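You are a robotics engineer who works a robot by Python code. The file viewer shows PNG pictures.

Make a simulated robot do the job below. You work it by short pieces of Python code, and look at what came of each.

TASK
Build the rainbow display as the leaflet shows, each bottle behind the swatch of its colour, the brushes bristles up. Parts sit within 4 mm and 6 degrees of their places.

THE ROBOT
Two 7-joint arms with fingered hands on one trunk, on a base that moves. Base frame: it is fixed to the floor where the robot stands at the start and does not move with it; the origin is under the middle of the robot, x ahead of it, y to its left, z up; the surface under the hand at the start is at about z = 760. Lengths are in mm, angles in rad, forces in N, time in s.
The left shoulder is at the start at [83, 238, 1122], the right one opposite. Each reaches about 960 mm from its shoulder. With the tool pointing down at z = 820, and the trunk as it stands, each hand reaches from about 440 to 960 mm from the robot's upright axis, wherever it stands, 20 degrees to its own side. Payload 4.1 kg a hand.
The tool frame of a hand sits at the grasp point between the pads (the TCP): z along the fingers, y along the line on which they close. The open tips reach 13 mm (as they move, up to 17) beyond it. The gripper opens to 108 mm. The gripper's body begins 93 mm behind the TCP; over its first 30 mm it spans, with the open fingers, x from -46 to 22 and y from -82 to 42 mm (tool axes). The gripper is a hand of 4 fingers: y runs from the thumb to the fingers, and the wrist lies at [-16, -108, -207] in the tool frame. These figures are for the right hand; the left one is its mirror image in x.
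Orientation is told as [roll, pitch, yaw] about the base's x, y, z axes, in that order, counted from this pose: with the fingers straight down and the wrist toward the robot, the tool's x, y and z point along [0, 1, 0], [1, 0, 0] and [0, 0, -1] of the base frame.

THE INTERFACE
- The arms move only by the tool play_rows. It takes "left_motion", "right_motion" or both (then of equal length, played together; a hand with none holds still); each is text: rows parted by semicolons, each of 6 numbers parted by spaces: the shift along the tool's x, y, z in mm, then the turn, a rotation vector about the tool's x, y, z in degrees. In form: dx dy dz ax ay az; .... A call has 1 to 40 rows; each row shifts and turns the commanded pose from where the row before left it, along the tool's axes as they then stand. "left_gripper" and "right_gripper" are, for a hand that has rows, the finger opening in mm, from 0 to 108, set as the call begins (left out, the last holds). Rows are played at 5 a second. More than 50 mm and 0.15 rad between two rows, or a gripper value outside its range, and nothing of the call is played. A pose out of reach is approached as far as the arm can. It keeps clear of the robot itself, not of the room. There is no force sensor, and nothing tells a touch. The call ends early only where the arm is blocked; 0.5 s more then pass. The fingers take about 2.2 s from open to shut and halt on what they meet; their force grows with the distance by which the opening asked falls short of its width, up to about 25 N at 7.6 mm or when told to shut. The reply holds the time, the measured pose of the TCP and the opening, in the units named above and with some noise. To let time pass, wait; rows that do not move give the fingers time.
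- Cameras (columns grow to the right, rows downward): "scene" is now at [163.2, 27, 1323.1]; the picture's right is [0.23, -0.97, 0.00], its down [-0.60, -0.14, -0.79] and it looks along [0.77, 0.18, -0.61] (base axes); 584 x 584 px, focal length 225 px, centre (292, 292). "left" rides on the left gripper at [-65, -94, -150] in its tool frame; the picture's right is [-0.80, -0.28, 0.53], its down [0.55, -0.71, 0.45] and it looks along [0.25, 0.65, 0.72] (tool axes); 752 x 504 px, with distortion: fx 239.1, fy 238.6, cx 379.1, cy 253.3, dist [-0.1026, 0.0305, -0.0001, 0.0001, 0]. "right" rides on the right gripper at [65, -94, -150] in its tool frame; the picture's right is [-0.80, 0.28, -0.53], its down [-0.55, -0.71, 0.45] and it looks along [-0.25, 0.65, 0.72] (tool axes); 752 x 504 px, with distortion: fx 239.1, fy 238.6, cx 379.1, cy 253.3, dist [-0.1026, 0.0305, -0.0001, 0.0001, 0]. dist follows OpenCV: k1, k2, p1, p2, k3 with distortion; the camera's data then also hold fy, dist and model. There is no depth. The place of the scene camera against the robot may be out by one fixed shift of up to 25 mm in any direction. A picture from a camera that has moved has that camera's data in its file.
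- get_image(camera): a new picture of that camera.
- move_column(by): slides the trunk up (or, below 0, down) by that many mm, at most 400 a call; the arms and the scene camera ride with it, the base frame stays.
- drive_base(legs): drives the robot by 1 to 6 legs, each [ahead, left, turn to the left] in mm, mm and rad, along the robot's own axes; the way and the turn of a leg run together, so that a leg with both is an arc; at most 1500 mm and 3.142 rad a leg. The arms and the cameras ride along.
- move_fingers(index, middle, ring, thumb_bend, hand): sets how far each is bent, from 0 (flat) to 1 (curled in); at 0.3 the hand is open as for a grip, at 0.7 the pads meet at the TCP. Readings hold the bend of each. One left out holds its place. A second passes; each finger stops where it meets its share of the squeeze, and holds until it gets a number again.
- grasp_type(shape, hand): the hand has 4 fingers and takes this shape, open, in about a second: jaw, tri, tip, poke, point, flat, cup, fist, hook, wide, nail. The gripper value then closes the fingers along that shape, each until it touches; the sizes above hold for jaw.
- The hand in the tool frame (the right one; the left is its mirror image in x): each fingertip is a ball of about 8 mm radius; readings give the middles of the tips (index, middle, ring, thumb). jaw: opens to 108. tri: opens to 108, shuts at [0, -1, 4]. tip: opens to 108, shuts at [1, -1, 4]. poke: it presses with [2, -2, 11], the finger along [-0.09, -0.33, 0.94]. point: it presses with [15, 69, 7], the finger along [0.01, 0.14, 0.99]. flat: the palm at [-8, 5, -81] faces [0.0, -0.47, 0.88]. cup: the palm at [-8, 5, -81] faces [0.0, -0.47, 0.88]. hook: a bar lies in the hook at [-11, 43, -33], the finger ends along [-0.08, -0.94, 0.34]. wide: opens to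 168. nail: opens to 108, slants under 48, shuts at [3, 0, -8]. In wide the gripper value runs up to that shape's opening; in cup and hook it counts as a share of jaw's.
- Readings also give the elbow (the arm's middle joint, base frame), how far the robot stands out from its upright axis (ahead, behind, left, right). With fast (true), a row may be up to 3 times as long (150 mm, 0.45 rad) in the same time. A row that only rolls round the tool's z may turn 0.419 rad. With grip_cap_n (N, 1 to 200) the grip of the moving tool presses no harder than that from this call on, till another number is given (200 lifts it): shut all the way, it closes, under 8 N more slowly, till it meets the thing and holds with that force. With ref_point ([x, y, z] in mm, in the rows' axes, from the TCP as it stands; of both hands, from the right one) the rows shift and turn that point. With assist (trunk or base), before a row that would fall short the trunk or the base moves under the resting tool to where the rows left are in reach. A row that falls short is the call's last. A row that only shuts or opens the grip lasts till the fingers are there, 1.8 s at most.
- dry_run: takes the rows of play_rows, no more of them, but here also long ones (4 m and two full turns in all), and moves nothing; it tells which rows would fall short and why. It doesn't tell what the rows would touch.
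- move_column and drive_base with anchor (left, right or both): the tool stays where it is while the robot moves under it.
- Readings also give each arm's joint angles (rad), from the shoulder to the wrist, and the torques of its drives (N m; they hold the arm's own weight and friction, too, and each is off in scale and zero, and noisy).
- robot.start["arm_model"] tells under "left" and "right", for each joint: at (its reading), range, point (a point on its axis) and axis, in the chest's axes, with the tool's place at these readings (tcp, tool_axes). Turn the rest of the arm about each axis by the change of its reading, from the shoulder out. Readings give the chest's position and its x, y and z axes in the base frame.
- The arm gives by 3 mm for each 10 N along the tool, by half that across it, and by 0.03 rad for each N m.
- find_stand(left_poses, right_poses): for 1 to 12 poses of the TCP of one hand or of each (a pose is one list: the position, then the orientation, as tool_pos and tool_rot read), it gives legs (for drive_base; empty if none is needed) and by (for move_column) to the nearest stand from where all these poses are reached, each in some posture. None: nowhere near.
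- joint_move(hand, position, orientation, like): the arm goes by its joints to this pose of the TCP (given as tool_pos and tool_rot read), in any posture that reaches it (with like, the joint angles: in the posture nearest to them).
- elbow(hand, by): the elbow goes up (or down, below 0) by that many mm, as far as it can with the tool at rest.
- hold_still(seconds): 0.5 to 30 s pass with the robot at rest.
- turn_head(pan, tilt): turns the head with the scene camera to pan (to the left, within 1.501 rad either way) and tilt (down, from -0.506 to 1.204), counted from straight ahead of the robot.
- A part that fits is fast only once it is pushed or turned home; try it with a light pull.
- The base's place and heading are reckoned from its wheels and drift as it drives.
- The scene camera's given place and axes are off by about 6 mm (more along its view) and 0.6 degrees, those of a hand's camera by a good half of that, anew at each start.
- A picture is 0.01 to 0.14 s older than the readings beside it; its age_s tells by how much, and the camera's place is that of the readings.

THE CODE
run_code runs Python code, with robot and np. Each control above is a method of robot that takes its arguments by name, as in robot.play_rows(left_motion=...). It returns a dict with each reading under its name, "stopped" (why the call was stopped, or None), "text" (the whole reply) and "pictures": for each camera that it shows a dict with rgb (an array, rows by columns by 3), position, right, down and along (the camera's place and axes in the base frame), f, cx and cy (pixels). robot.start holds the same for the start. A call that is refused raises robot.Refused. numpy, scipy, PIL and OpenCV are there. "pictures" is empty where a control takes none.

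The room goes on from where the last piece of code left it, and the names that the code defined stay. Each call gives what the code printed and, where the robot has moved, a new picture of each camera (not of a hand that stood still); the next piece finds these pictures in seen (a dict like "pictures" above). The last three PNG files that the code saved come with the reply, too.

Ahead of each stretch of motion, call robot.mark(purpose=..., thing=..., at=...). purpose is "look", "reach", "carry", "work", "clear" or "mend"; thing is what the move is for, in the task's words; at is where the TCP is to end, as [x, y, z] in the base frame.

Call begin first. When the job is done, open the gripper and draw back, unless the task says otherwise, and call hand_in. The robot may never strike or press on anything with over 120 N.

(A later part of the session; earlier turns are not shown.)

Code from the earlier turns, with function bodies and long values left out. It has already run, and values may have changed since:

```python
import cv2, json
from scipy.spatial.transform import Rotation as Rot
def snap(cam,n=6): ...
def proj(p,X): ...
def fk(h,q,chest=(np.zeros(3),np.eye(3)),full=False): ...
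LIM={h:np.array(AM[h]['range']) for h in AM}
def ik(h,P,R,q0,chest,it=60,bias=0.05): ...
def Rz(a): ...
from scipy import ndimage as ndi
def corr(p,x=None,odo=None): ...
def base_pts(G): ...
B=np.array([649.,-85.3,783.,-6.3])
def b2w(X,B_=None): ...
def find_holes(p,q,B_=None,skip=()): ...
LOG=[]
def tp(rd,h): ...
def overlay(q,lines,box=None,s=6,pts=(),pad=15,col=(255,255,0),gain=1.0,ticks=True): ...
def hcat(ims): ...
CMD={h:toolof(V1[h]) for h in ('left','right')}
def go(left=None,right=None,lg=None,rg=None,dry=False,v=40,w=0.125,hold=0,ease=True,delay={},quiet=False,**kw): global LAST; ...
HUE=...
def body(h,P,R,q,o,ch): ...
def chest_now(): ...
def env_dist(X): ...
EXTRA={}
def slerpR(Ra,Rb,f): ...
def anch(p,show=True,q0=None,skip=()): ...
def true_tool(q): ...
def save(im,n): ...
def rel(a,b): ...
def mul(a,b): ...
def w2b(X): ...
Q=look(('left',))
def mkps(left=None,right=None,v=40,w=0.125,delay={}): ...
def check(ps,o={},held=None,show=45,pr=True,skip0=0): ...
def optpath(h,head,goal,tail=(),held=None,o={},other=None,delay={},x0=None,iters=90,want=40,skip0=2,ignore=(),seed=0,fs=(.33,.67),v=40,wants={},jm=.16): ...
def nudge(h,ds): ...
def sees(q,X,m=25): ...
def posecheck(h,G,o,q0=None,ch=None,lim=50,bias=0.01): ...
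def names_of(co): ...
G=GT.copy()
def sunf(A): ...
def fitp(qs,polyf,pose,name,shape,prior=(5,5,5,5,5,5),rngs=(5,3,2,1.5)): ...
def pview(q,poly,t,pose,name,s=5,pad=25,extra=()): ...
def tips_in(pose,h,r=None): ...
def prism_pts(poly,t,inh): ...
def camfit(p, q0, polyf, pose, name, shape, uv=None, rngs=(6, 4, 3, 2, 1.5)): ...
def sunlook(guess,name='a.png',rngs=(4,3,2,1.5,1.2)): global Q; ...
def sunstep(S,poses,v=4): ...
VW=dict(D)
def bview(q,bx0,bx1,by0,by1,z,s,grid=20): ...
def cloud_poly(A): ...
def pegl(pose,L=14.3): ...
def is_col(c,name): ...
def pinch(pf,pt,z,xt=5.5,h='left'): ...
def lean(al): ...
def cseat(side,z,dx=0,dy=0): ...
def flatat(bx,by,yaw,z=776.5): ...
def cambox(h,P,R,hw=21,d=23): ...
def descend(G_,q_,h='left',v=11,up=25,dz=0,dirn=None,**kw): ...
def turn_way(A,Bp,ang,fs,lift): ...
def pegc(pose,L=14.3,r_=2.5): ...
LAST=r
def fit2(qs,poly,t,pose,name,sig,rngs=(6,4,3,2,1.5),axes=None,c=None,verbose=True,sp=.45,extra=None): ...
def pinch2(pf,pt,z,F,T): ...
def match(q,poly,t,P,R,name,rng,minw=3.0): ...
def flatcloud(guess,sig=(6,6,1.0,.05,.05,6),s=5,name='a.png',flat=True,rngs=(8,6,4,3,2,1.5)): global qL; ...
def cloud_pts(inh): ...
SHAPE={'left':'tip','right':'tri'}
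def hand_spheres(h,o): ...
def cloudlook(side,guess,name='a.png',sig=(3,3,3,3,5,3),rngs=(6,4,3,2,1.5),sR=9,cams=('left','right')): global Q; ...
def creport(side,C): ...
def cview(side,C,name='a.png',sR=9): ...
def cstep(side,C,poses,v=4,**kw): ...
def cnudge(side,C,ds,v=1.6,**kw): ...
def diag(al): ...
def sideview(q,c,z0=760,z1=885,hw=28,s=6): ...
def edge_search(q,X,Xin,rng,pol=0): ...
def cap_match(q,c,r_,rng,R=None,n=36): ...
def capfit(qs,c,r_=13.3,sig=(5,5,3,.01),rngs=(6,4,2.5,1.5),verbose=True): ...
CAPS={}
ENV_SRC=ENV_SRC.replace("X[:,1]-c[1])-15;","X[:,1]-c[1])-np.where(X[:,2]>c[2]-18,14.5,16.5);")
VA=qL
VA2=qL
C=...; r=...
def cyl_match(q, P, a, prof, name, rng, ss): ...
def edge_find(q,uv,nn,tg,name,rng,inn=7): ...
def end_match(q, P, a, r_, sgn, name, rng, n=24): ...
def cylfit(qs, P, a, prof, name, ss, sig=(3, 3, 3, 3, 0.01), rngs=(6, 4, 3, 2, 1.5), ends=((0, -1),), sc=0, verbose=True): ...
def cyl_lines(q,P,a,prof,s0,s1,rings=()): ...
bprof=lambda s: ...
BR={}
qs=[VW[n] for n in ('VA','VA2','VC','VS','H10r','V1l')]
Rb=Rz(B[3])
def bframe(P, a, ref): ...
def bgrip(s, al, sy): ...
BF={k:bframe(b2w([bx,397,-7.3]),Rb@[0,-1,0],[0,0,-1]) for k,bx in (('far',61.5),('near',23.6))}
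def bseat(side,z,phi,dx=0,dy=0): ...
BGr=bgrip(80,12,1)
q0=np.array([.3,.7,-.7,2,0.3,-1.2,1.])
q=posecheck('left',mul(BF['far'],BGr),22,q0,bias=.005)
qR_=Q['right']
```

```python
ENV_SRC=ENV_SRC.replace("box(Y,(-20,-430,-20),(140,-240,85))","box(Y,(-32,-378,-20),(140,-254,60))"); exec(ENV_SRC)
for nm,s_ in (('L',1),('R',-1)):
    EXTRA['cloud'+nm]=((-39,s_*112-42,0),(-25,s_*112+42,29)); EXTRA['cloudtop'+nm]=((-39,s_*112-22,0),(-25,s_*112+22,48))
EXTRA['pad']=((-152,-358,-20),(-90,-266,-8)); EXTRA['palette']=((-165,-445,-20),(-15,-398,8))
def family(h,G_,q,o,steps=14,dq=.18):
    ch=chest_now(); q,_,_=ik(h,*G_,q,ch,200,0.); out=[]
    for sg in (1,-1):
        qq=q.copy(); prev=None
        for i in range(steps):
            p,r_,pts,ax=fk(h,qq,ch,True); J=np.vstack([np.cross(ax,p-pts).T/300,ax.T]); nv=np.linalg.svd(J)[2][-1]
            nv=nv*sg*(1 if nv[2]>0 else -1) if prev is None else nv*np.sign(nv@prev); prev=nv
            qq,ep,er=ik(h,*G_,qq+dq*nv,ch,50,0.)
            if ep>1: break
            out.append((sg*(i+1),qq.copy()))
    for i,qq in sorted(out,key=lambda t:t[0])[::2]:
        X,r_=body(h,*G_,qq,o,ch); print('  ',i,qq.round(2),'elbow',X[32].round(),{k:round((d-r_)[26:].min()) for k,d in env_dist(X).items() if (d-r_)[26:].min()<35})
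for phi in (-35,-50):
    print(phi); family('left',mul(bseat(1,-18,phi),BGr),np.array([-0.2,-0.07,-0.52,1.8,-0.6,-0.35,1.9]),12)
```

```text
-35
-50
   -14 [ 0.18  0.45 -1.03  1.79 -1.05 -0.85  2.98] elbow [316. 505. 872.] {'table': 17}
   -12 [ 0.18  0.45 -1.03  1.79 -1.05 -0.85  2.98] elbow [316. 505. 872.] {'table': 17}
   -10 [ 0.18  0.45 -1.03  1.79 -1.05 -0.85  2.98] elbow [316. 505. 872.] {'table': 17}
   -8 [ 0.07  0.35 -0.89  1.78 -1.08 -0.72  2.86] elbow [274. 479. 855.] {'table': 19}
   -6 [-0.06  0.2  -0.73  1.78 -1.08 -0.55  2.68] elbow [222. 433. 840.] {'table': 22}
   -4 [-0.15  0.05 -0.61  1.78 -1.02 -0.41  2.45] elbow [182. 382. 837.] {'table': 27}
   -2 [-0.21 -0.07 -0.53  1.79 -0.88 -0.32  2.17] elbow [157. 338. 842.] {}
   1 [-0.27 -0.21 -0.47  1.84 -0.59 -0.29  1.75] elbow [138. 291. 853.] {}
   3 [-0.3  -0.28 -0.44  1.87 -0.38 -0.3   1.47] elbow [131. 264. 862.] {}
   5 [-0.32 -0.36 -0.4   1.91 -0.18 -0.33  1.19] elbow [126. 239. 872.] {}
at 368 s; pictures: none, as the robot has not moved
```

```python
def follow_to(h,A,Bp,q,o,n=25,lift=110,bias=.01):
    ch=chest_now(); mm=9; j6=9
    for f in np.linspace(0,1,n):
        q,ep,er=ik(h,A[0]+(Bp[0]-A[0])*f+[0,0,lift*np.sin(np.pi*f)],slerpR(A[1],Bp[1],f),q,ch,25,bias); mm=min(mm,np.minimum(q-LIM[h][:,0],LIM[h][:,1]-q).min()); j6=min(j6,abs(q[5]))
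    X,r_=body(h,*Bp,q,o,ch); print('  q',q.round(2),'margin %.2f j6min %.2f ep %.1f'%(mm,j6,ep),'elbow',X[32].round(),{k:(round((d-r_).min()),int((d-r_).argmin())) for k,d in env_dist(X).items() if (d-r_).min()<32}); return q
qp=np.array([0.3,0.35,-0.7,1.85,-0.1,-1.7,1.0]); qp=posecheck('left',mul(BF['far'],BGr),22,qp,bias=.005)
for al,s_ in ((12,80),(16,82)):
  g_=bgrip(s_,al,1); print('alpha',al); posecheck('left',mul(BF['far'],g_),22,qp,bias=.005)
  for phi in (-45,-55,-65,-105,-115):
    print(phi,end=''); follow_to('left',mul(BF['far'],g_),mul(bseat(1,-18,phi),g_),qp,12)
```

```text
q [ 0.45  0.38 -0.77  1.8  -0.03 -1.54  0.82] ep 0.0 elbow [421. 463. 905.] {'blue': (20, 29), 'yellow': (9, 3), 'table': (4, 0), 'brushN': (3, 16)}
alpha 12
  q [ 0.45  0.38 -0.77  1.8  -0.03 -1.54  0.82] ep 0.0 elbow [421. 463. 905.] {'blue': (20, 29), 'yellow': (9, 3), 'table': (4, 0), 'brushN': (3, 16)}
-45  q [-0.32 -0.32 -0.42  1.79 -0.8  -0.23  1.85] margin 0.08 j6min 0.23 ep 0.0 elbow [124. 250. 868.] {'rainbow': (14, 15), 'cloudL': (27, 16), 'cloudtopL': (24, 16)}
-55  q [-0.24 -0.16 -0.47  1.9  -0.28 -0.35  1.49] margin 0.25 j6min 0.35 ep 0.0 elbow [148. 309. 847.] {'blue': (18, 26), 'rainbow': (16, 15), 'cloudL': (29, 16), 'cloudtopL': (26, 15)}
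-65  q [-0.16 -0.02 -0.47  1.97  0.13 -0.44  1.23] margin 0.28 j6min 0.44 ep 0.0 elbow [178. 360. 838.] {'blue': (-14, 26), 'rainbow': (18, 15), 'cloudL': (29, 15), 'cloudtopL': (28, 15)}
-105  q [ 0.16  0.18 -0.19  1.8   1.35 -1.01  0.4 ] margin 0.38 j6min 1.01 ep 0.0 elbow [315. 425. 852.] {'blue': (-14, 28), 'table': (13, 26), 'rainbow': (18, 0), 'brushN': (17, 26)}
-115  q [ 0.26  0.19 -0.15  1.67  1.49 -1.18  0.29] margin 0.39 j6min 1.18 ep 0.0 elbow [354. 422. 864.] {'blue': (2, 29), 'yellow': (15, 20), 'table': (10, 26), 'rainbow': (16, 0), 'brushN': (-3, 26)}
alpha 16
  q [ 0.47  0.37 -0.81  1.77 -0.07 -1.59  0.82] ep 0.0 elbow [427. 455. 907.] {'blue': (15, 30), 'yellow': (4, 3), 'table': (3, 0), 'brushN': (3, 16)}
-45  q [-0.28 -0.23 -0.49  1.82 -0.85 -0.39  1.95] margin 0.17 j6min 0.39 ep 0.0 elbow [136. 281. 856.] {'rainbow': (14, 15), 'cloudL': (30, 16), 'cloudtopL': (25, 16)}
-55  q [-0.22 -0.13 -0.5   1.92 -0.36 -0.45  1.55] margin 0.27 j6min 0.45 ep 0.0 elbow [156. 319. 845.] {'blue': (23, 26), 'rainbow': (16, 15), 'cloudL': (31, 15), 'cloudtopL': (27, 15)}
-65  q [-0.15 -0.02 -0.48  1.99  0.05 -0.52  1.27] margin 0.28 j6min 0.52 ep 0.0 elbow [183. 360. 838.] {'blue': (-11, 26), 'rainbow': (18, 15), 'cloudL': (31, 15), 'cloudtopL': (28, 15)}
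-105  q [ 0.16  0.18 -0.2   1.84  1.26 -1.04  0.45] margin 0.35 j6min 1.04 ep 0.0 elbow [316. 424. 852.] {'blue': (-13, 28), 'rainbow': (18, 0), 'brushN': (31, 26)}
-115  q [ 0.26  0.19 -0.16  1.72  1.41 -1.2   0.32] margin 0.35 j6min 1.20 ep 0.0 elbow [355. 422. 864.] {'blue': (1, 29), 'yellow': (15, 20), 'table': (29, 26), 'rainbow': (16, 0), 'brushN': (15, 26)}
at 368 s; pictures: none, as the robot has not moved
```

```python
BGL=bgrip(80,13,1); GP=mul(BF['far'],BGL); SHAPE['left']='tip'
def body(h,P,R,q,o,ch):
    s=hand_spheres(h,o); X=s[:,:3]@R.T+P; _,_,pts,ax=fk(h,q,ch,True)
    A=[pts[5]+ax[5]*t for t in (-30,30)]+[pts[5]+(pts[4]-pts[5])*t for t in (.25,.5,.75,1)]+[pts[3]]+[pts[3]+(pts[2]-pts[3])*t for t in (.3,.6)]
    return np.vstack([X,A]),np.r_[s[:,3],[52,52],[55]*4,[62]*3]
P,R=CMD['left']; CANDS=[]
for x0 in ([0,0,60,0,0,0,60,0],[0,30,80,-30,20,30,60,-10],[20,0,90,40,20,0,60,20]):
    CANDS.append(optpath('left',[(P+R@[0,0,-22]+[0,0,6],R),(P+R@[0,0,-38]+[0,0,40],R)],(GP[0]+[0,0,112]+Rb@[-12,12,0],GP[1]),o={'left':96},iters=60,x0=x0,wants={'left-blue':35,'left-rainbow':25,'left-cloudL':15,'left-cloudtopL':15,'left-yellow':22,'left-orange':22},skip0=3))
```

```text
x [24.0, 74.0, 28.0, -12.0, 26.0, 49.0, 5.0, -1.0] cost 28.2
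19 clear: {'left-yellow': (28, 13, 0), 'left-rainbow': (23, 4, 0), 'left-cloudtopL': (44, 3, 0)} {'left': (0.22, 'j', 4, 'row', 6)} {'left': [0.41, -0.11, -0.26, 1.93, -0.39, -1.75, 0.14]}
19 rows: every row is in reach
x [-21.0, 27.0, -10.0, -14.0, 10.0, 28.0, 8.0, 0.0] cost 27.4
18 clear: {'left-blue': (43, 8, 16), 'left-yellow': (29, 13, 0), 'left-rainbow': (29, 5, 0), 'left-cloudL': (44, 4, 0), 'left-cloudtopL': (26, 4, 0)} {'left': (0.22, 'j', 2, 'row', 17)} {'left': [0.4, -0.18, -0.19, 1.91, -0.45, -1.72, 0.05]}
18 rows: every row is in reach
x [10.0, 44.0, 56.0, 1.0, 3.0, 2.0, 46.0, 8.0] cost 29.8
18 clear: {'left-yellow': (38, 15, 0), 'left-rainbow': (23, 4, 0)} {'left': (0.19, 'j', 4, 'row', 6)} {'left': [0.4, -0.17, -0.21, 1.92, -0.44, -1.73, 0.07]}
18 rows: every row is in reach
at 368 s; pictures: scene
```

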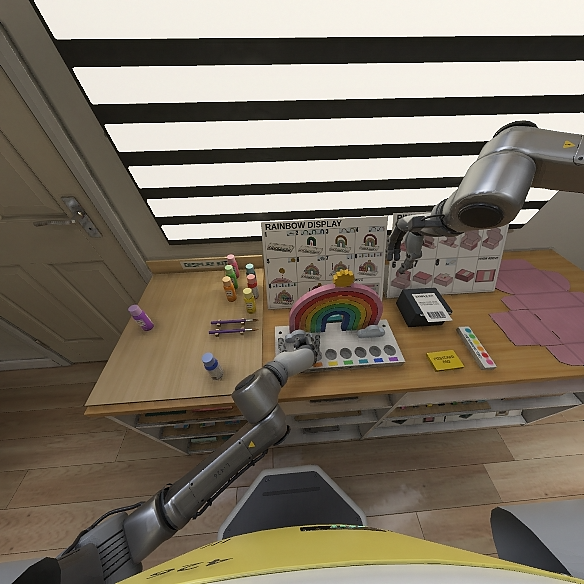

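```python
P,R=CMD['left']
way=[(P+R@[0,0,-22]+[0,0,6],R),(P+R@[0,0,-36]+[0,0,62]+Rb@[0,14,0],R)]
check(mkps(left=way,v=25),{'left':96})
robot.mark(purpose="clear",thing="cloud",at=way[-1][0].tolist())
r=go(left=way,v=25)
robot.mark(purpose="reach",thing="brush",at=GP[0].tolist())
r=robot.elbow(hand='left',by=130); LAST=r; LOG.append(r); print(r['t'],r['stopped'],r['left_elbow'],r['left_joint angles'],tp(r,'left')[0]-CMD['left'][0])
r=robot.grasp_type(shape='tri',hand='left'); LAST=r; LOG.append(r); SHAPE['left']='tri'; print(r['t'],r['left_fingertips'])
C=cloudlook(1,C,sig=(1,1,1,1,3,1),rngs=(3,2,1.5),sR=7)
```

```text
6 clear: {'left-table': (26, 0, 24), 'left-base': (9, 0, 15), 'left-rainbow': (33, 0, 0), 'left-cloudL': (8, 0, 0), 'left-cloudtopL': (26, 0, 0)} {'left': (0.33, 'j', 4, 'row', 5)} {'left': [0.07, 0.34, -1.02, 2.18, -0.38, -0.75, -0.61]}
left t 369.5 pos [587.8  58.4 878. ] err [-0.27 -0.75 -1.49] rot err [0.08 0.01 0.38] w 98.3 elbow [265.6, 466.2, 847.9] q [ 0.05  0.32 -1.02  2.18 -0.39 -0.76 -0.64]
371.1 None [481.8, 521.3, 977.8] [0.686, 0.627, -1.614, 2.14, -0.703, -1.028, 0.335] [-0.47 -1.15 -1.39]
372.0 [[-8.9, 61.3, 3.9], [9.4, 59.8, 3.3], [27.3, -8.3, -60.6], [7.0, -61.2, 2.9]]
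  anchored on pink 73 pts + 12 holes, shift [ 0.22 -0.71 -0.88] [-0.15 -4.05  2.41]
  anchored on pink 177 pts + 12 holes, shift [ 1.43 -3.59 -1.18] [-1.74 -5.09  7.3 ]
  any n [90, 47] med 0.16 d [ 0.8 -0.1 -0.8] [ 0.  -2.  -0.1] sd [0.13 0.09 0.08] [0.21 0.41 0.19] bias [-0.01 -0.06]
pegs vs holes L [  0.64  -0.47 -14.13] R [  1.06  -0.47 -14.04] tilt [-0.1 -0.5  0.6]
at 372 s; pictures: scene, left, a.png
```

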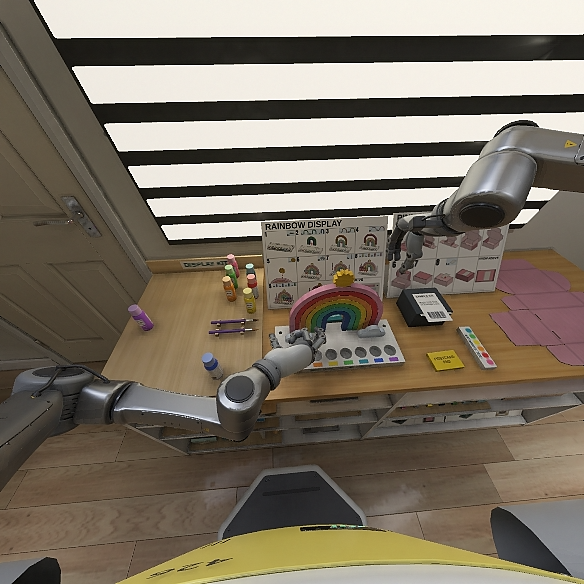

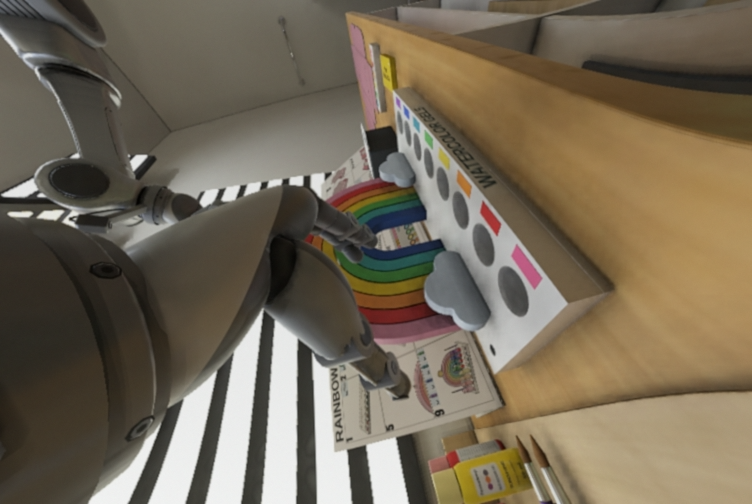

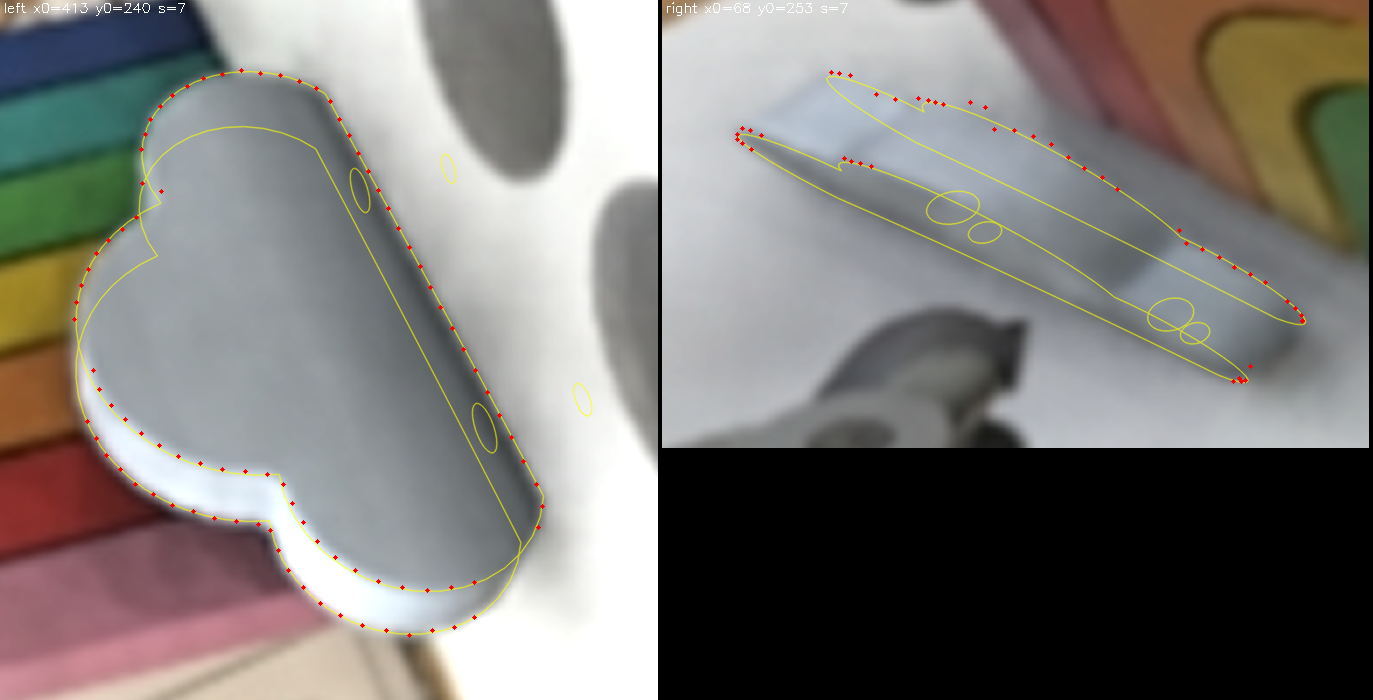

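```python
_hs2=hand_spheres
CANDS=[]
for x0 in ([0,40,30,0,0,20,30,0],[-10,50,40,-20,0,30,40,0]):
    CANDS.append(optpath('left',[],(GP[0]+[0,0,105]+Rb@[-10,8,0],GP[1]),[(GP[0]+[0,0,45]+Rb@[-3,3,0],GP[1])],o={'left':60},iters=50,x0=x0,wants={'left-blue':35,'left-rainbow':35,'left-cloudL':25,'left-cloudtopL':25,'left-yellow':14,'left-orange':22},skip0=1))
for a,b,x in CANDS:
    ps=mkps(**a); check({'left':ps['left'][:7]},{'left':108}); check({'left':ps['left']+[GP]},{'left':22})
```

```text
x [-16.0, 19.0, 2.0, -5.0, 31.0, 43.0, 6.0, 4.0] cost 30.5
18 clear: {'left-yellow': (10, 17, 2), 'left-rainbow': (35, 3, 5), 'left-brushN': (34, 17, 15), 'left-cloudtopL': (41, 2, 0)} {'left': (0.21, 'j', 6, 'row', 14)} {'left': [0.57, 0.51, -0.88, 1.93, 0.11, -1.66, 0.95]}
18 rows: every row is in reach
x [-10.0, 28.0, 14.0, -1.0, 9.0, 21.0, 14.0, -4.0] cost 30.6
18 clear: {'left-yellow': (10, 17, 2), 'left-rainbow': (36, 2, 5), 'left-brushN': (34, 17, 15)} {'left': (0.2, 'j', 6, 'row', 14)} {'left': [0.55, 0.5, -0.86, 1.92, 0.09, -1.66, 0.93]}
18 rows: every row is in reach
7 clear: {'left-blue': (42, 6, 16), 'left-rainbow': (19, 3, 5), 'left-cloudtopL': (43, 2, 0)} {'left': (0.25, 'j', 4, 'row', 5)} {'left': [0.54, 0.69, -1.29, 2.26, -0.4, -1.36, 0.57]}
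19 clear: {'left-blue': (30, 18, 29), 'left-yellow': (8, 18, 3), 'left-table': (4, 18, 0), 'left-brushN': (3, 18, 16), 'left-cloudtopL': (42, 1, 0)} {'left': (0.21, 'j', 6, 'row', 14)} {'left': [0.53, 0.49, -0.92, 1.83, 0.06, -1.55, 0.98]}
7 clear: {'left-rainbow': (21, 3, 5)} {'left': (0.23, 'j', 4, 'row', 5)} {'left': [0.56, 0.68, -1.29, 2.28, -0.38, -1.39, 0.56]}
19 clear: {'left-blue': (28, 18, 29), 'left-yellow': (8, 18, 3), 'left-table': (4, 18, 0), 'left-brushN': (3, 18, 16), 'left-cloudtopL': (44, 0, 0)} {'left': (0.2, 'j', 6, 'row', 14)} {'left': [0.52, 0.48, -0.9, 1.82, 0.05, -1.55, 0.96]}
at 372 s; pictures: scene
```

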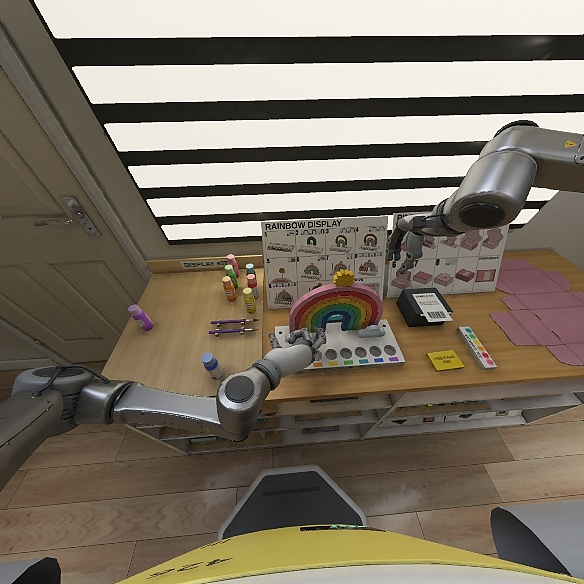

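```python
BGL=bgrip(77,12,1); GP=mul(BF['far'],BGL)
a,b,x=CANDS[1]; w=list(a['left']); w[-2]=(GP[0]+[0,0,105]+Rb@[-10,8,0],GP[1]); w[-1]=(GP[0]+[0,0,42]+Rb@[-3,3,0],GP[1]); a=dict(a,left=w)
r=go(**a,lg=22); print(r['left_fingertips'])
SS=np.arange(3,112,3.)
def flatbrush(h,guess,sig=(3,3,1.5,0,.05),name='a.png',rngs=(6,4,3,2,1.5),qs=()):
    global qH
    qH=corr(snap(h,3)); P_,a_=cylfit([qH]+list(qs),guess[0],guess[1][:,2],bprof,'brush',SS,sig=sig,rngs=rngs,sc=70)
    save(overlay(qH,cyl_lines(qH,P_,a_,bprof,0,160,(0,116,140)),s=5,pad=25,gain=1.3),name); return bframe(P_,a_,guess[1][:,0])
bprof=lambda s: 4.9+0*s
F1=flatbrush('left',BF['far']); print(w2b(F1[0]),Rb.T@F1[1][:,2])
```

```text
left t 376.2 pos [741.5 232.6 826.9] err [-0.56 -3.54 -0.52] rot err [ 0.08 -0.07  0.18] w 22.7 elbow [452.1, 492.9, 933.0] q [ 0.54  0.49 -0.84  1.93  0.09 -1.66  0.92]
[[-9.1, 19.1, 4.9], [10.6, 19.1, 4.0], [27.6, -7.8, -58.6], [1.1, -18.6, 3.2]]
  brush n [37] med 0.14 d [0.  0.5 0. ] [ 0.2 -0.3] dr -0.00 sd [2.05 2.01 3.  ] [1.06 1.08]
[ 60.97 397.    -7.86] [ 0.01 -1.    0.  ]
at 376 s; pictures: scene, left, a.png
```

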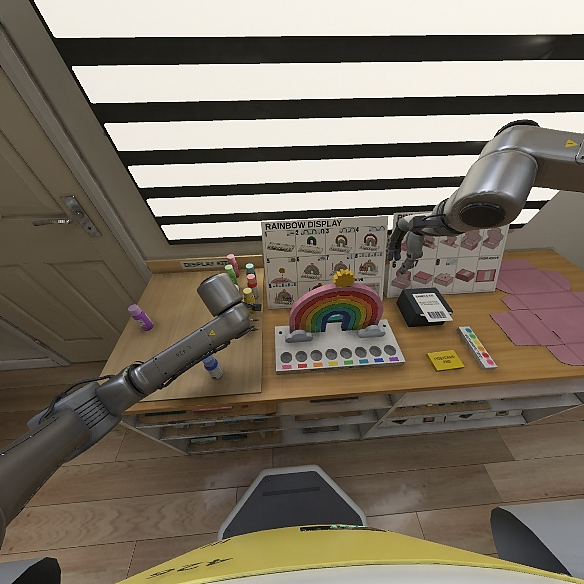

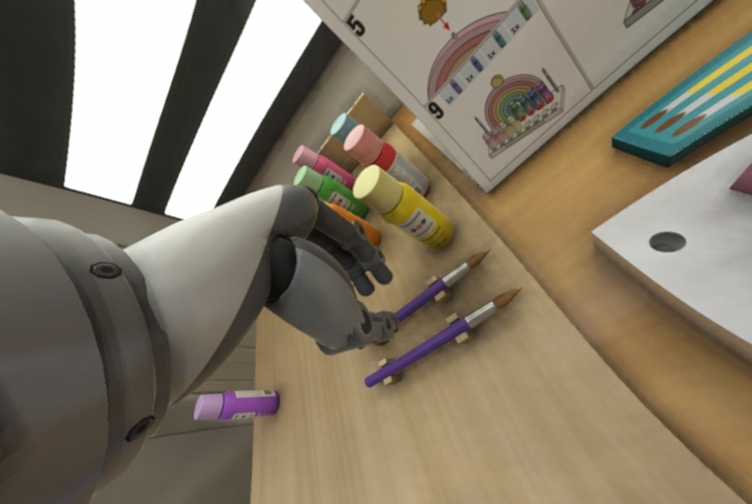

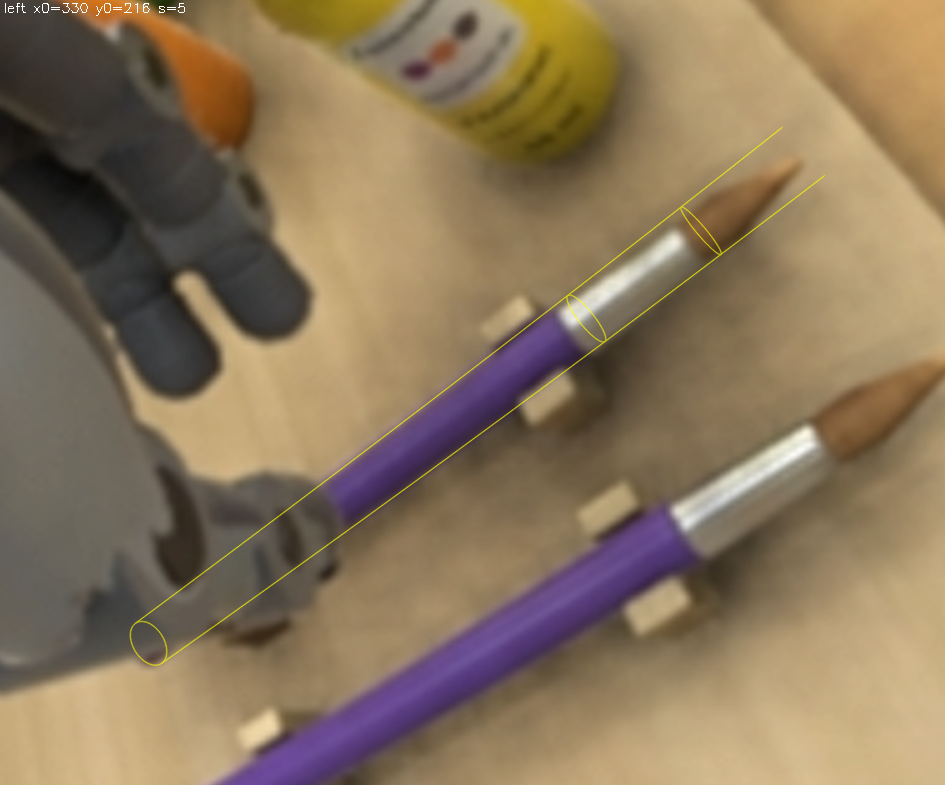

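```python
p=qH; uv=find_holes(p,p); print({k:(v-proj(p,b2w(base_pts(G)[k]))).round(1) for k,v in uv.items()})
c=capfit([p],CAPS['yellow'],13.5,sig=(3,3,1,.01))
Pn,an=cylfit([p],BF['near'][0],BF['near'][1][:,2],bprof,'brush',SS,sig=(3,3,1.5,0,.05),sc=70); print(w2b(Pn),w2b(Pn+70*an))
print(w2b(F1[0]+70*F1[1][:,2]))
VW['VD']=p
for k in ('far','near'):
    P_,a_=cylfit([VW[n] for n in ('VA','VA2','VC','VD','H10r','V1l','V2l')],BF[k][0],BF[k][1][:,2],bprof,'brush',SS,sig=(3,3,.3,0,.5),sc=70); print(k,w2b(P_),w2b(P_+70*a_))
```

```text
{'brL': array([-2.2,  2.5])}
  cap [789.5 175.6 871.8] r 13.50 n [36] med 0.08 d [-1.3  1.   0.4]
  brush n [82] med 0.06 d [ 0.6  0.3 -0.8] [-0.2  0.1] dr -0.01 sd [1.27 1.82 2.13] [1.02 0.72]
[ 23.1  397.79  -7.26] [ 22.98 327.79  -7.43]
[ 61.34 327.    -7.74]
  brush n [79, 75, 62, 37, 79, 72, 74] med 0.22 d [-0.1  0.4  0.2] [-0.1  0.1] dr -0.15 sd [0.1 0.1 0.1] [0.14 0.13]
far [ 61.67 396.75  -7.65] [ 61.5  326.75  -7.67]
  brush n [83, 66, 66, 81, 77, 77, 73] med 0.23 d [0.1 0.9 0.1] [-0.4 -0.1] dr -0.24 sd [0.07 0.11 0.08] [0.14 0.1 ]
near [ 23.26 396.92  -7.66] [ 23.22 326.92  -8.15]
at 376 s; pictures: none, as the robot has not moved
```

```python
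bprof=lambda s: 4.8+0*s
F1=bframe(b2w([61.0,397.6,-7.6]),Rb@[0,-1,0],[0,0,-1]); G_=mul(F1,BGL)
r=descend(G_,qH,up=20,v=9,dz=-.2); print(r['left_fingertips'])
F2=flatbrush('left',F1,sig=(1.2,1,.5,0,.02),rngs=(4,3,2,1.5)); t=tips_in(F2,'left'); print(t.round(1))
```

```text
left t 377.9 pos [744.8 233.5 784.5] err [ 0.83 -1.33 -0.84] rot err [ 0.3  -0.06  0.38] w 22.7 elbow [441.2, 488.8, 922.4] q [ 0.51  0.48 -0.88  1.84  0.04 -1.55  0.95]
[17.04, 3.69, 7.24, 7.16, -1.58, 0.36, 0.09]
[[-9.1, 19.1, 4.9], [10.6, 19.1, 4.0], [27.6, -7.8, -58.6], [1.1, -18.6, 3.2]]
  brush n [34] med 0.25 d [-0.5 -0.2  0. ] [-0.1  0.1] dr -0.00 sd [0.93 0.74 1.  ] [0.38 0.43]
[[  3.8  19.1  85.4]
 [ -1.2  19.   66.4]
 [-65.9  -7.9  62.9]
 [  0.  -18.6  76. ]]
at 378 s; pictures: scene, left, a.png
```

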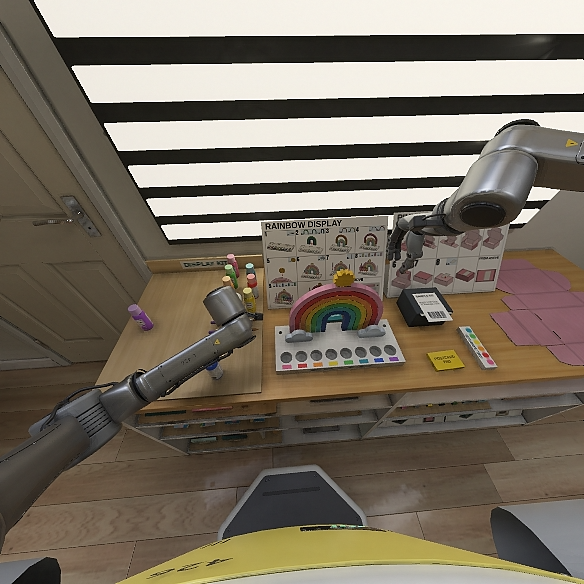

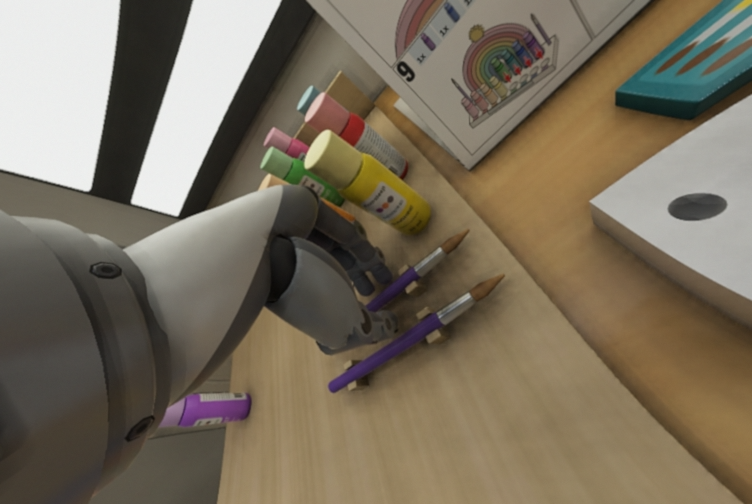

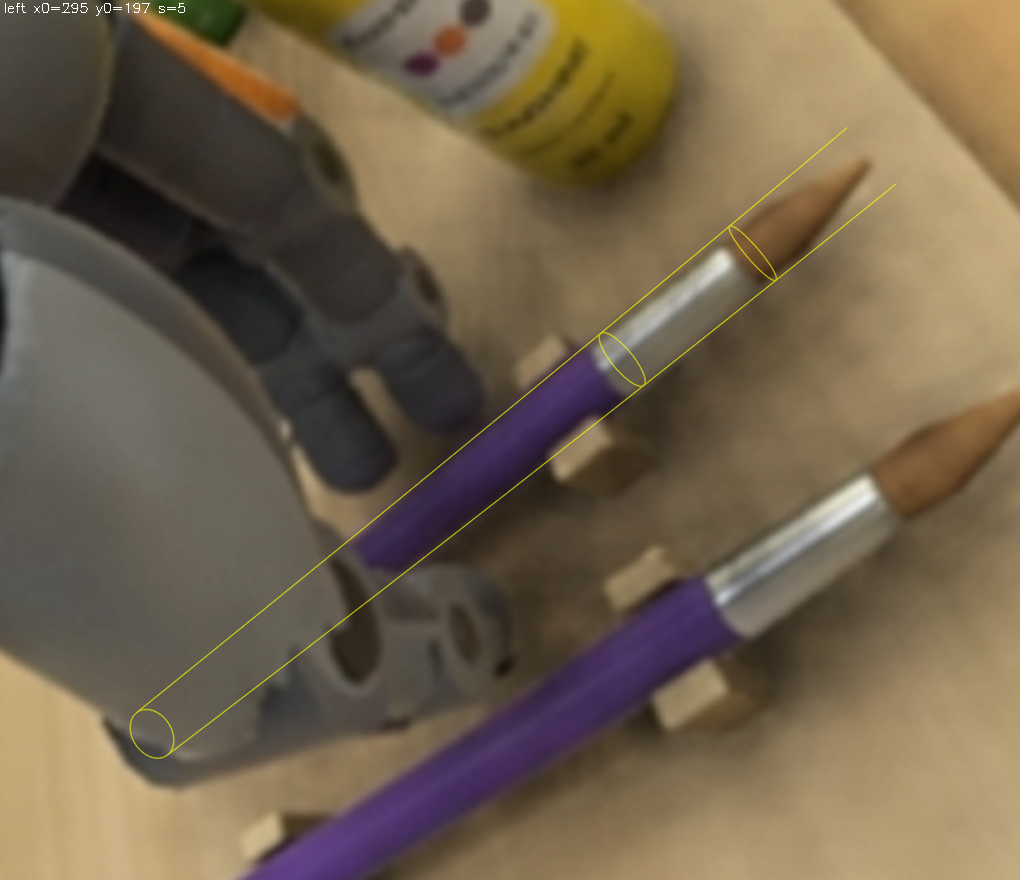

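```python
P,R=CMD['left']
r=go(left=[(P+[0,0,.7],R)],v=3,lg=0,hold=5); print(r['left_fingertips'],r['left_joint torques'],r['left_width'])
F3=flatbrush('left',F2,sig=(1.2,1,1.5,0,.02),rngs=(4,3,2,1.5),name='p.png'); t=tips_in(F3,'left'); print(t.round(1))
if (t[:2,1].mean()-t[3,1])>15 and np.abs(t[[0,1,3],0]).max()<5:
    INB=rel(true_tool(qH),F3)
    robot.mark(purpose="carry",thing="brush",at=mul(bseat(1,-18,-55),BGL)[0].tolist())
    P,R=CMD['left']; r=go(left=[(P+[0,0,15],R),(P+[0,0,42]+Rb@[-5,3,0],R)],v=16); print(r['left_fingertips'])
    F4=flatbrush('left',mul(tp(r,'left'),INB),sig=(1.5,1,4,0,.02),rngs=(6,4,3,2,1.5)); print(tips_in(F4,'left').round(1))
```

```text
left t 380.4 pos [744.8 233.6 785. ] err [ 0.83 -1.23 -1.04] rot err [ 0.42 -0.02  0.15] w 3.5 elbow [440.0, 496.5, 925.1] q [ 0.5   0.48 -0.88  1.84  0.04 -1.55  0.95]
[[-3.2, 7.6, 5.4], [9.7, 8.7, 2.6], [26.3, -4.2, -71.0], [-1.3, -11.2, 2.9]] [15.43, 4.19, 6.31, 6.93, -1.11, -0.08, 0.08] 3.5
  brush n [29] med 0.10 d [-1.  -0.5  0.3] [ 1.7 -0.2] dr -0.00 sd [0.83 0.63 0.92] [0.57 0.75]
[[  3.    6.3  79.3]
 [ -2.8   7.6  67.4]
 [-78.2  -5.3  68.5]
 [  0.1 -12.5  77.8]]
left t 381.9 pos [739.4 235.9 828.3] err [ 0.05 -2.49  0.26] rot err [ 0.3  -0.06  0.43] w 0.0 elbow [450.9, 498.8, 934.4] q [ 0.53  0.5  -0.85  1.94  0.09 -1.66  0.93]
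[[-9.5, 7.0, 4.7], [10.1, -3.6, -2.0], [26.3, -4.2, -71.0], [-3.1, 1.0, -0.8]]
  brush n [1] med 0.04 d [0.3 0.4 0. ] [ 2.2 -1.7] dr 0.00 sd [1.45 1.4  1.  ] [2.81 3.39]
[[  4.2   5.8  85.8]
 [ -7.5  -4.   68.2]
 [-78.3  -4.6  70.7]
 [ -2.8  -0.   80.8]]
at 382 s; pictures: scene, left, p.png, a.png
```

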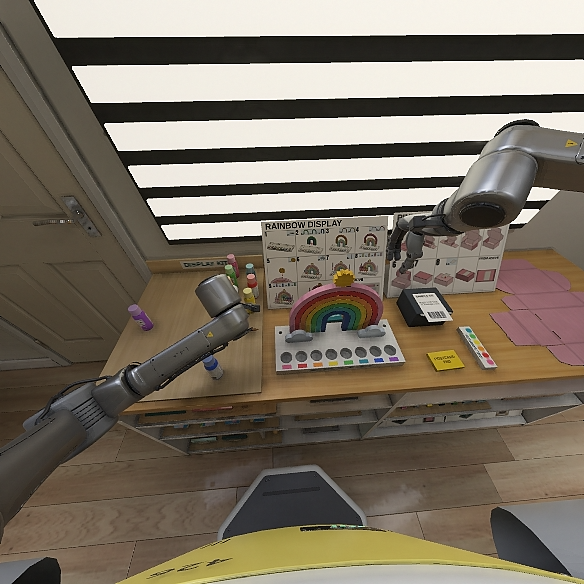

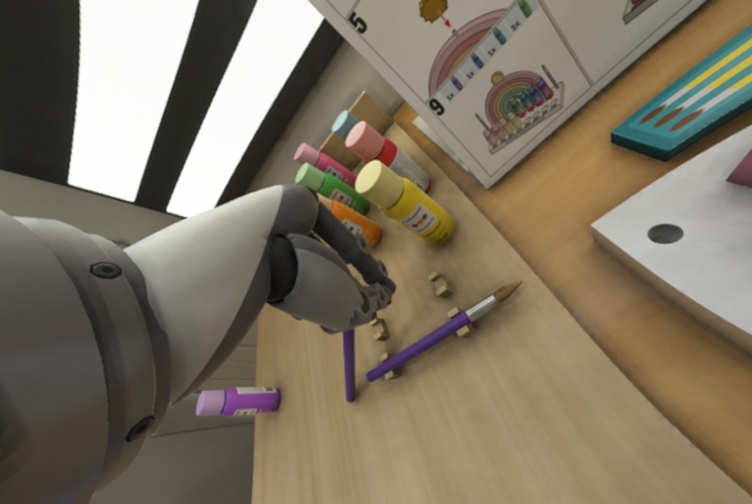

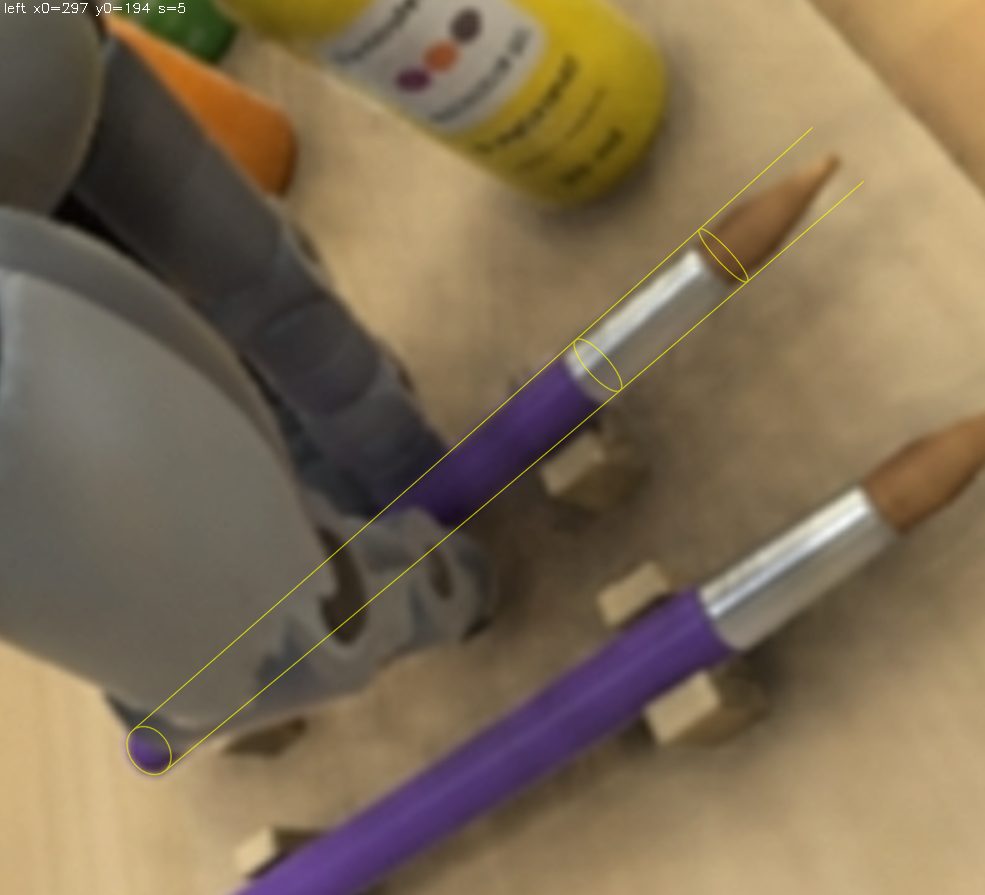

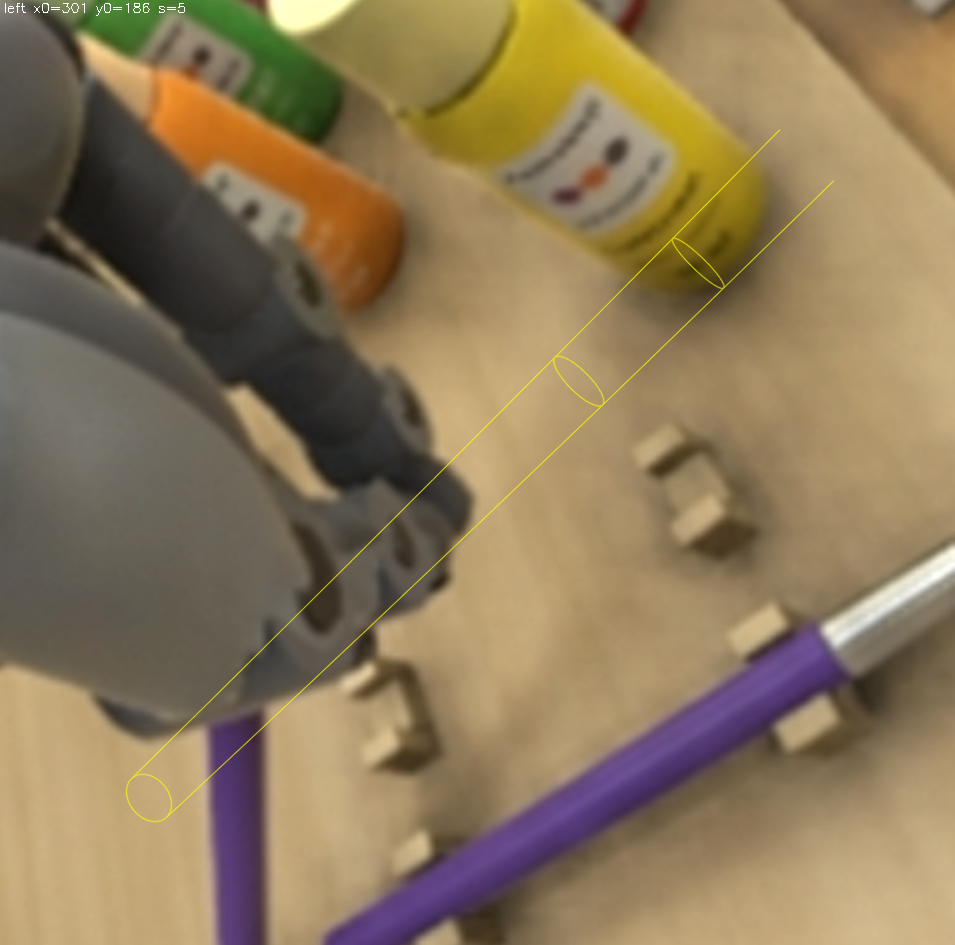

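```python
qL=corr(snap('left',3)); qS=corr(snap('scene',3)); qR=anch(snap('right',3))
save(hcat([bview(qL,-40,260,220,520,774,3,40),bview(qS,-40,260,220,520,774,3,40)]),'a.png')
for k in CAPS:
    if sees(qL,CAPS[k],10): print(k,end=''); capfit([qL],CAPS[k],13.5,sig=(3,3,.5,.01))
print([(l['t'],l['left_fingertips'],l['left_bend']) for l in LOG[-3:]])
```

```text
right 14 holes rms 0.05 shift [ 0.41 -0.03 -0.38] [0.57 1.1  0.69]
purple  cap [787.2 520.9 871.6] r 13.50 n [28] med 0.22 d [0.7 2.2 0.5]
orange  cap [858.7 240.6 871.5] r 13.50 n [1] med 0.12 d [-2.2 -1.3 -0.2]
green  cap [921.4 235.3 871.9] r 13.50 n [36] med 0.16 d [-1.1  0.5 -0. ]
pink  cap [982.1 227.6 872. ] r 13.50 n [33] med 0.24 d [-1.6  0.1 -0.1]
teal  cap [913.6 161.3 871.6] r 13.50 n [36] med 0.13 d [-0.4  0.9 -0.3]
red  cap [856.1 160.2 871.8] r 13.50 n [36] med 0.09 d [-0.6  1.1 -0. ]
yellow  cap [790.2 176.1 871.8] r 13.50 n [36] med 0.11 d [-0.7  1.4  0.3]
[(377.9, [[-9.1, 19.1, 4.9], [10.6, 19.1, 4.0], [27.6, -7.8, -58.6], [1.1, -18.6, 3.2]], [0.61, 0.62, 0.95, 0.61]), (380.4, [[-3.2, 7.6, 5.4], [9.7, 8.7, 2.6], [26.3, -4.2, -71.0], [-1.3, -11.2, 2.9]], [0.69, 0.7, 1.0, 0.68]), (381.9, [[-9.5, 7.0, 4.7], [10.1, -3.6, -2.0], [26.3, -4.2, -71.0], [-3.1, 1.0, -0.8]], [0.69, 0.74, 1.0, 0.73])]
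at 382 s; pictures: a.png
```

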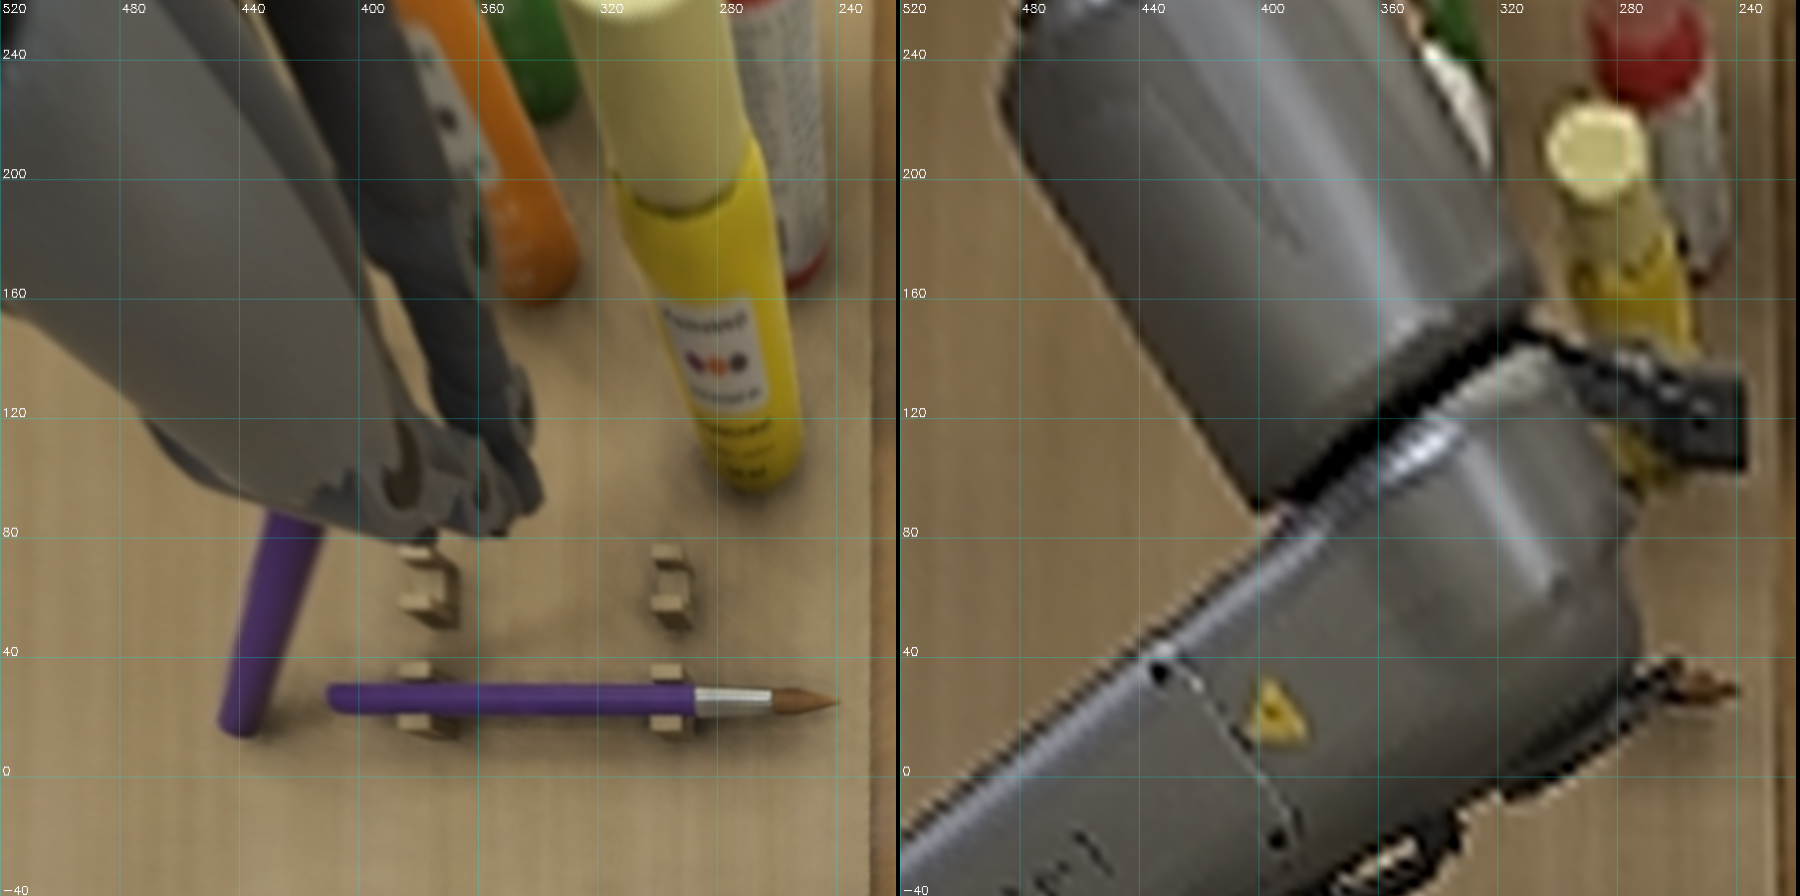

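```python
print(proj(qR,tp(LAST,'left')[0]),proj(qS,tp(LAST,'left')[0]),qL['position'])
c=proj(qR,tp(LAST,'left')[0])
im1=overlay(qR,[],box=(0,40,200,240),s=4,gain=1.5); im2=overlay(qL,[],box=(240,180,440,420),s=4,gain=1.5)
save(hcat([im1,im2]),'a.png')
c=proj(qS,tp(LAST,'left')[0]); save(overlay(qS,[],box=(int(c[0]-60),int(c[1]-60),int(c[0]+60),int(c[1]+60)),s=8,gain=1.5),'p.png')
```

```text
[-22.32 126.55] [230.22 313.79] [634.3  155.88 959.43]
at 382 s; pictures: a.png, p.png
```

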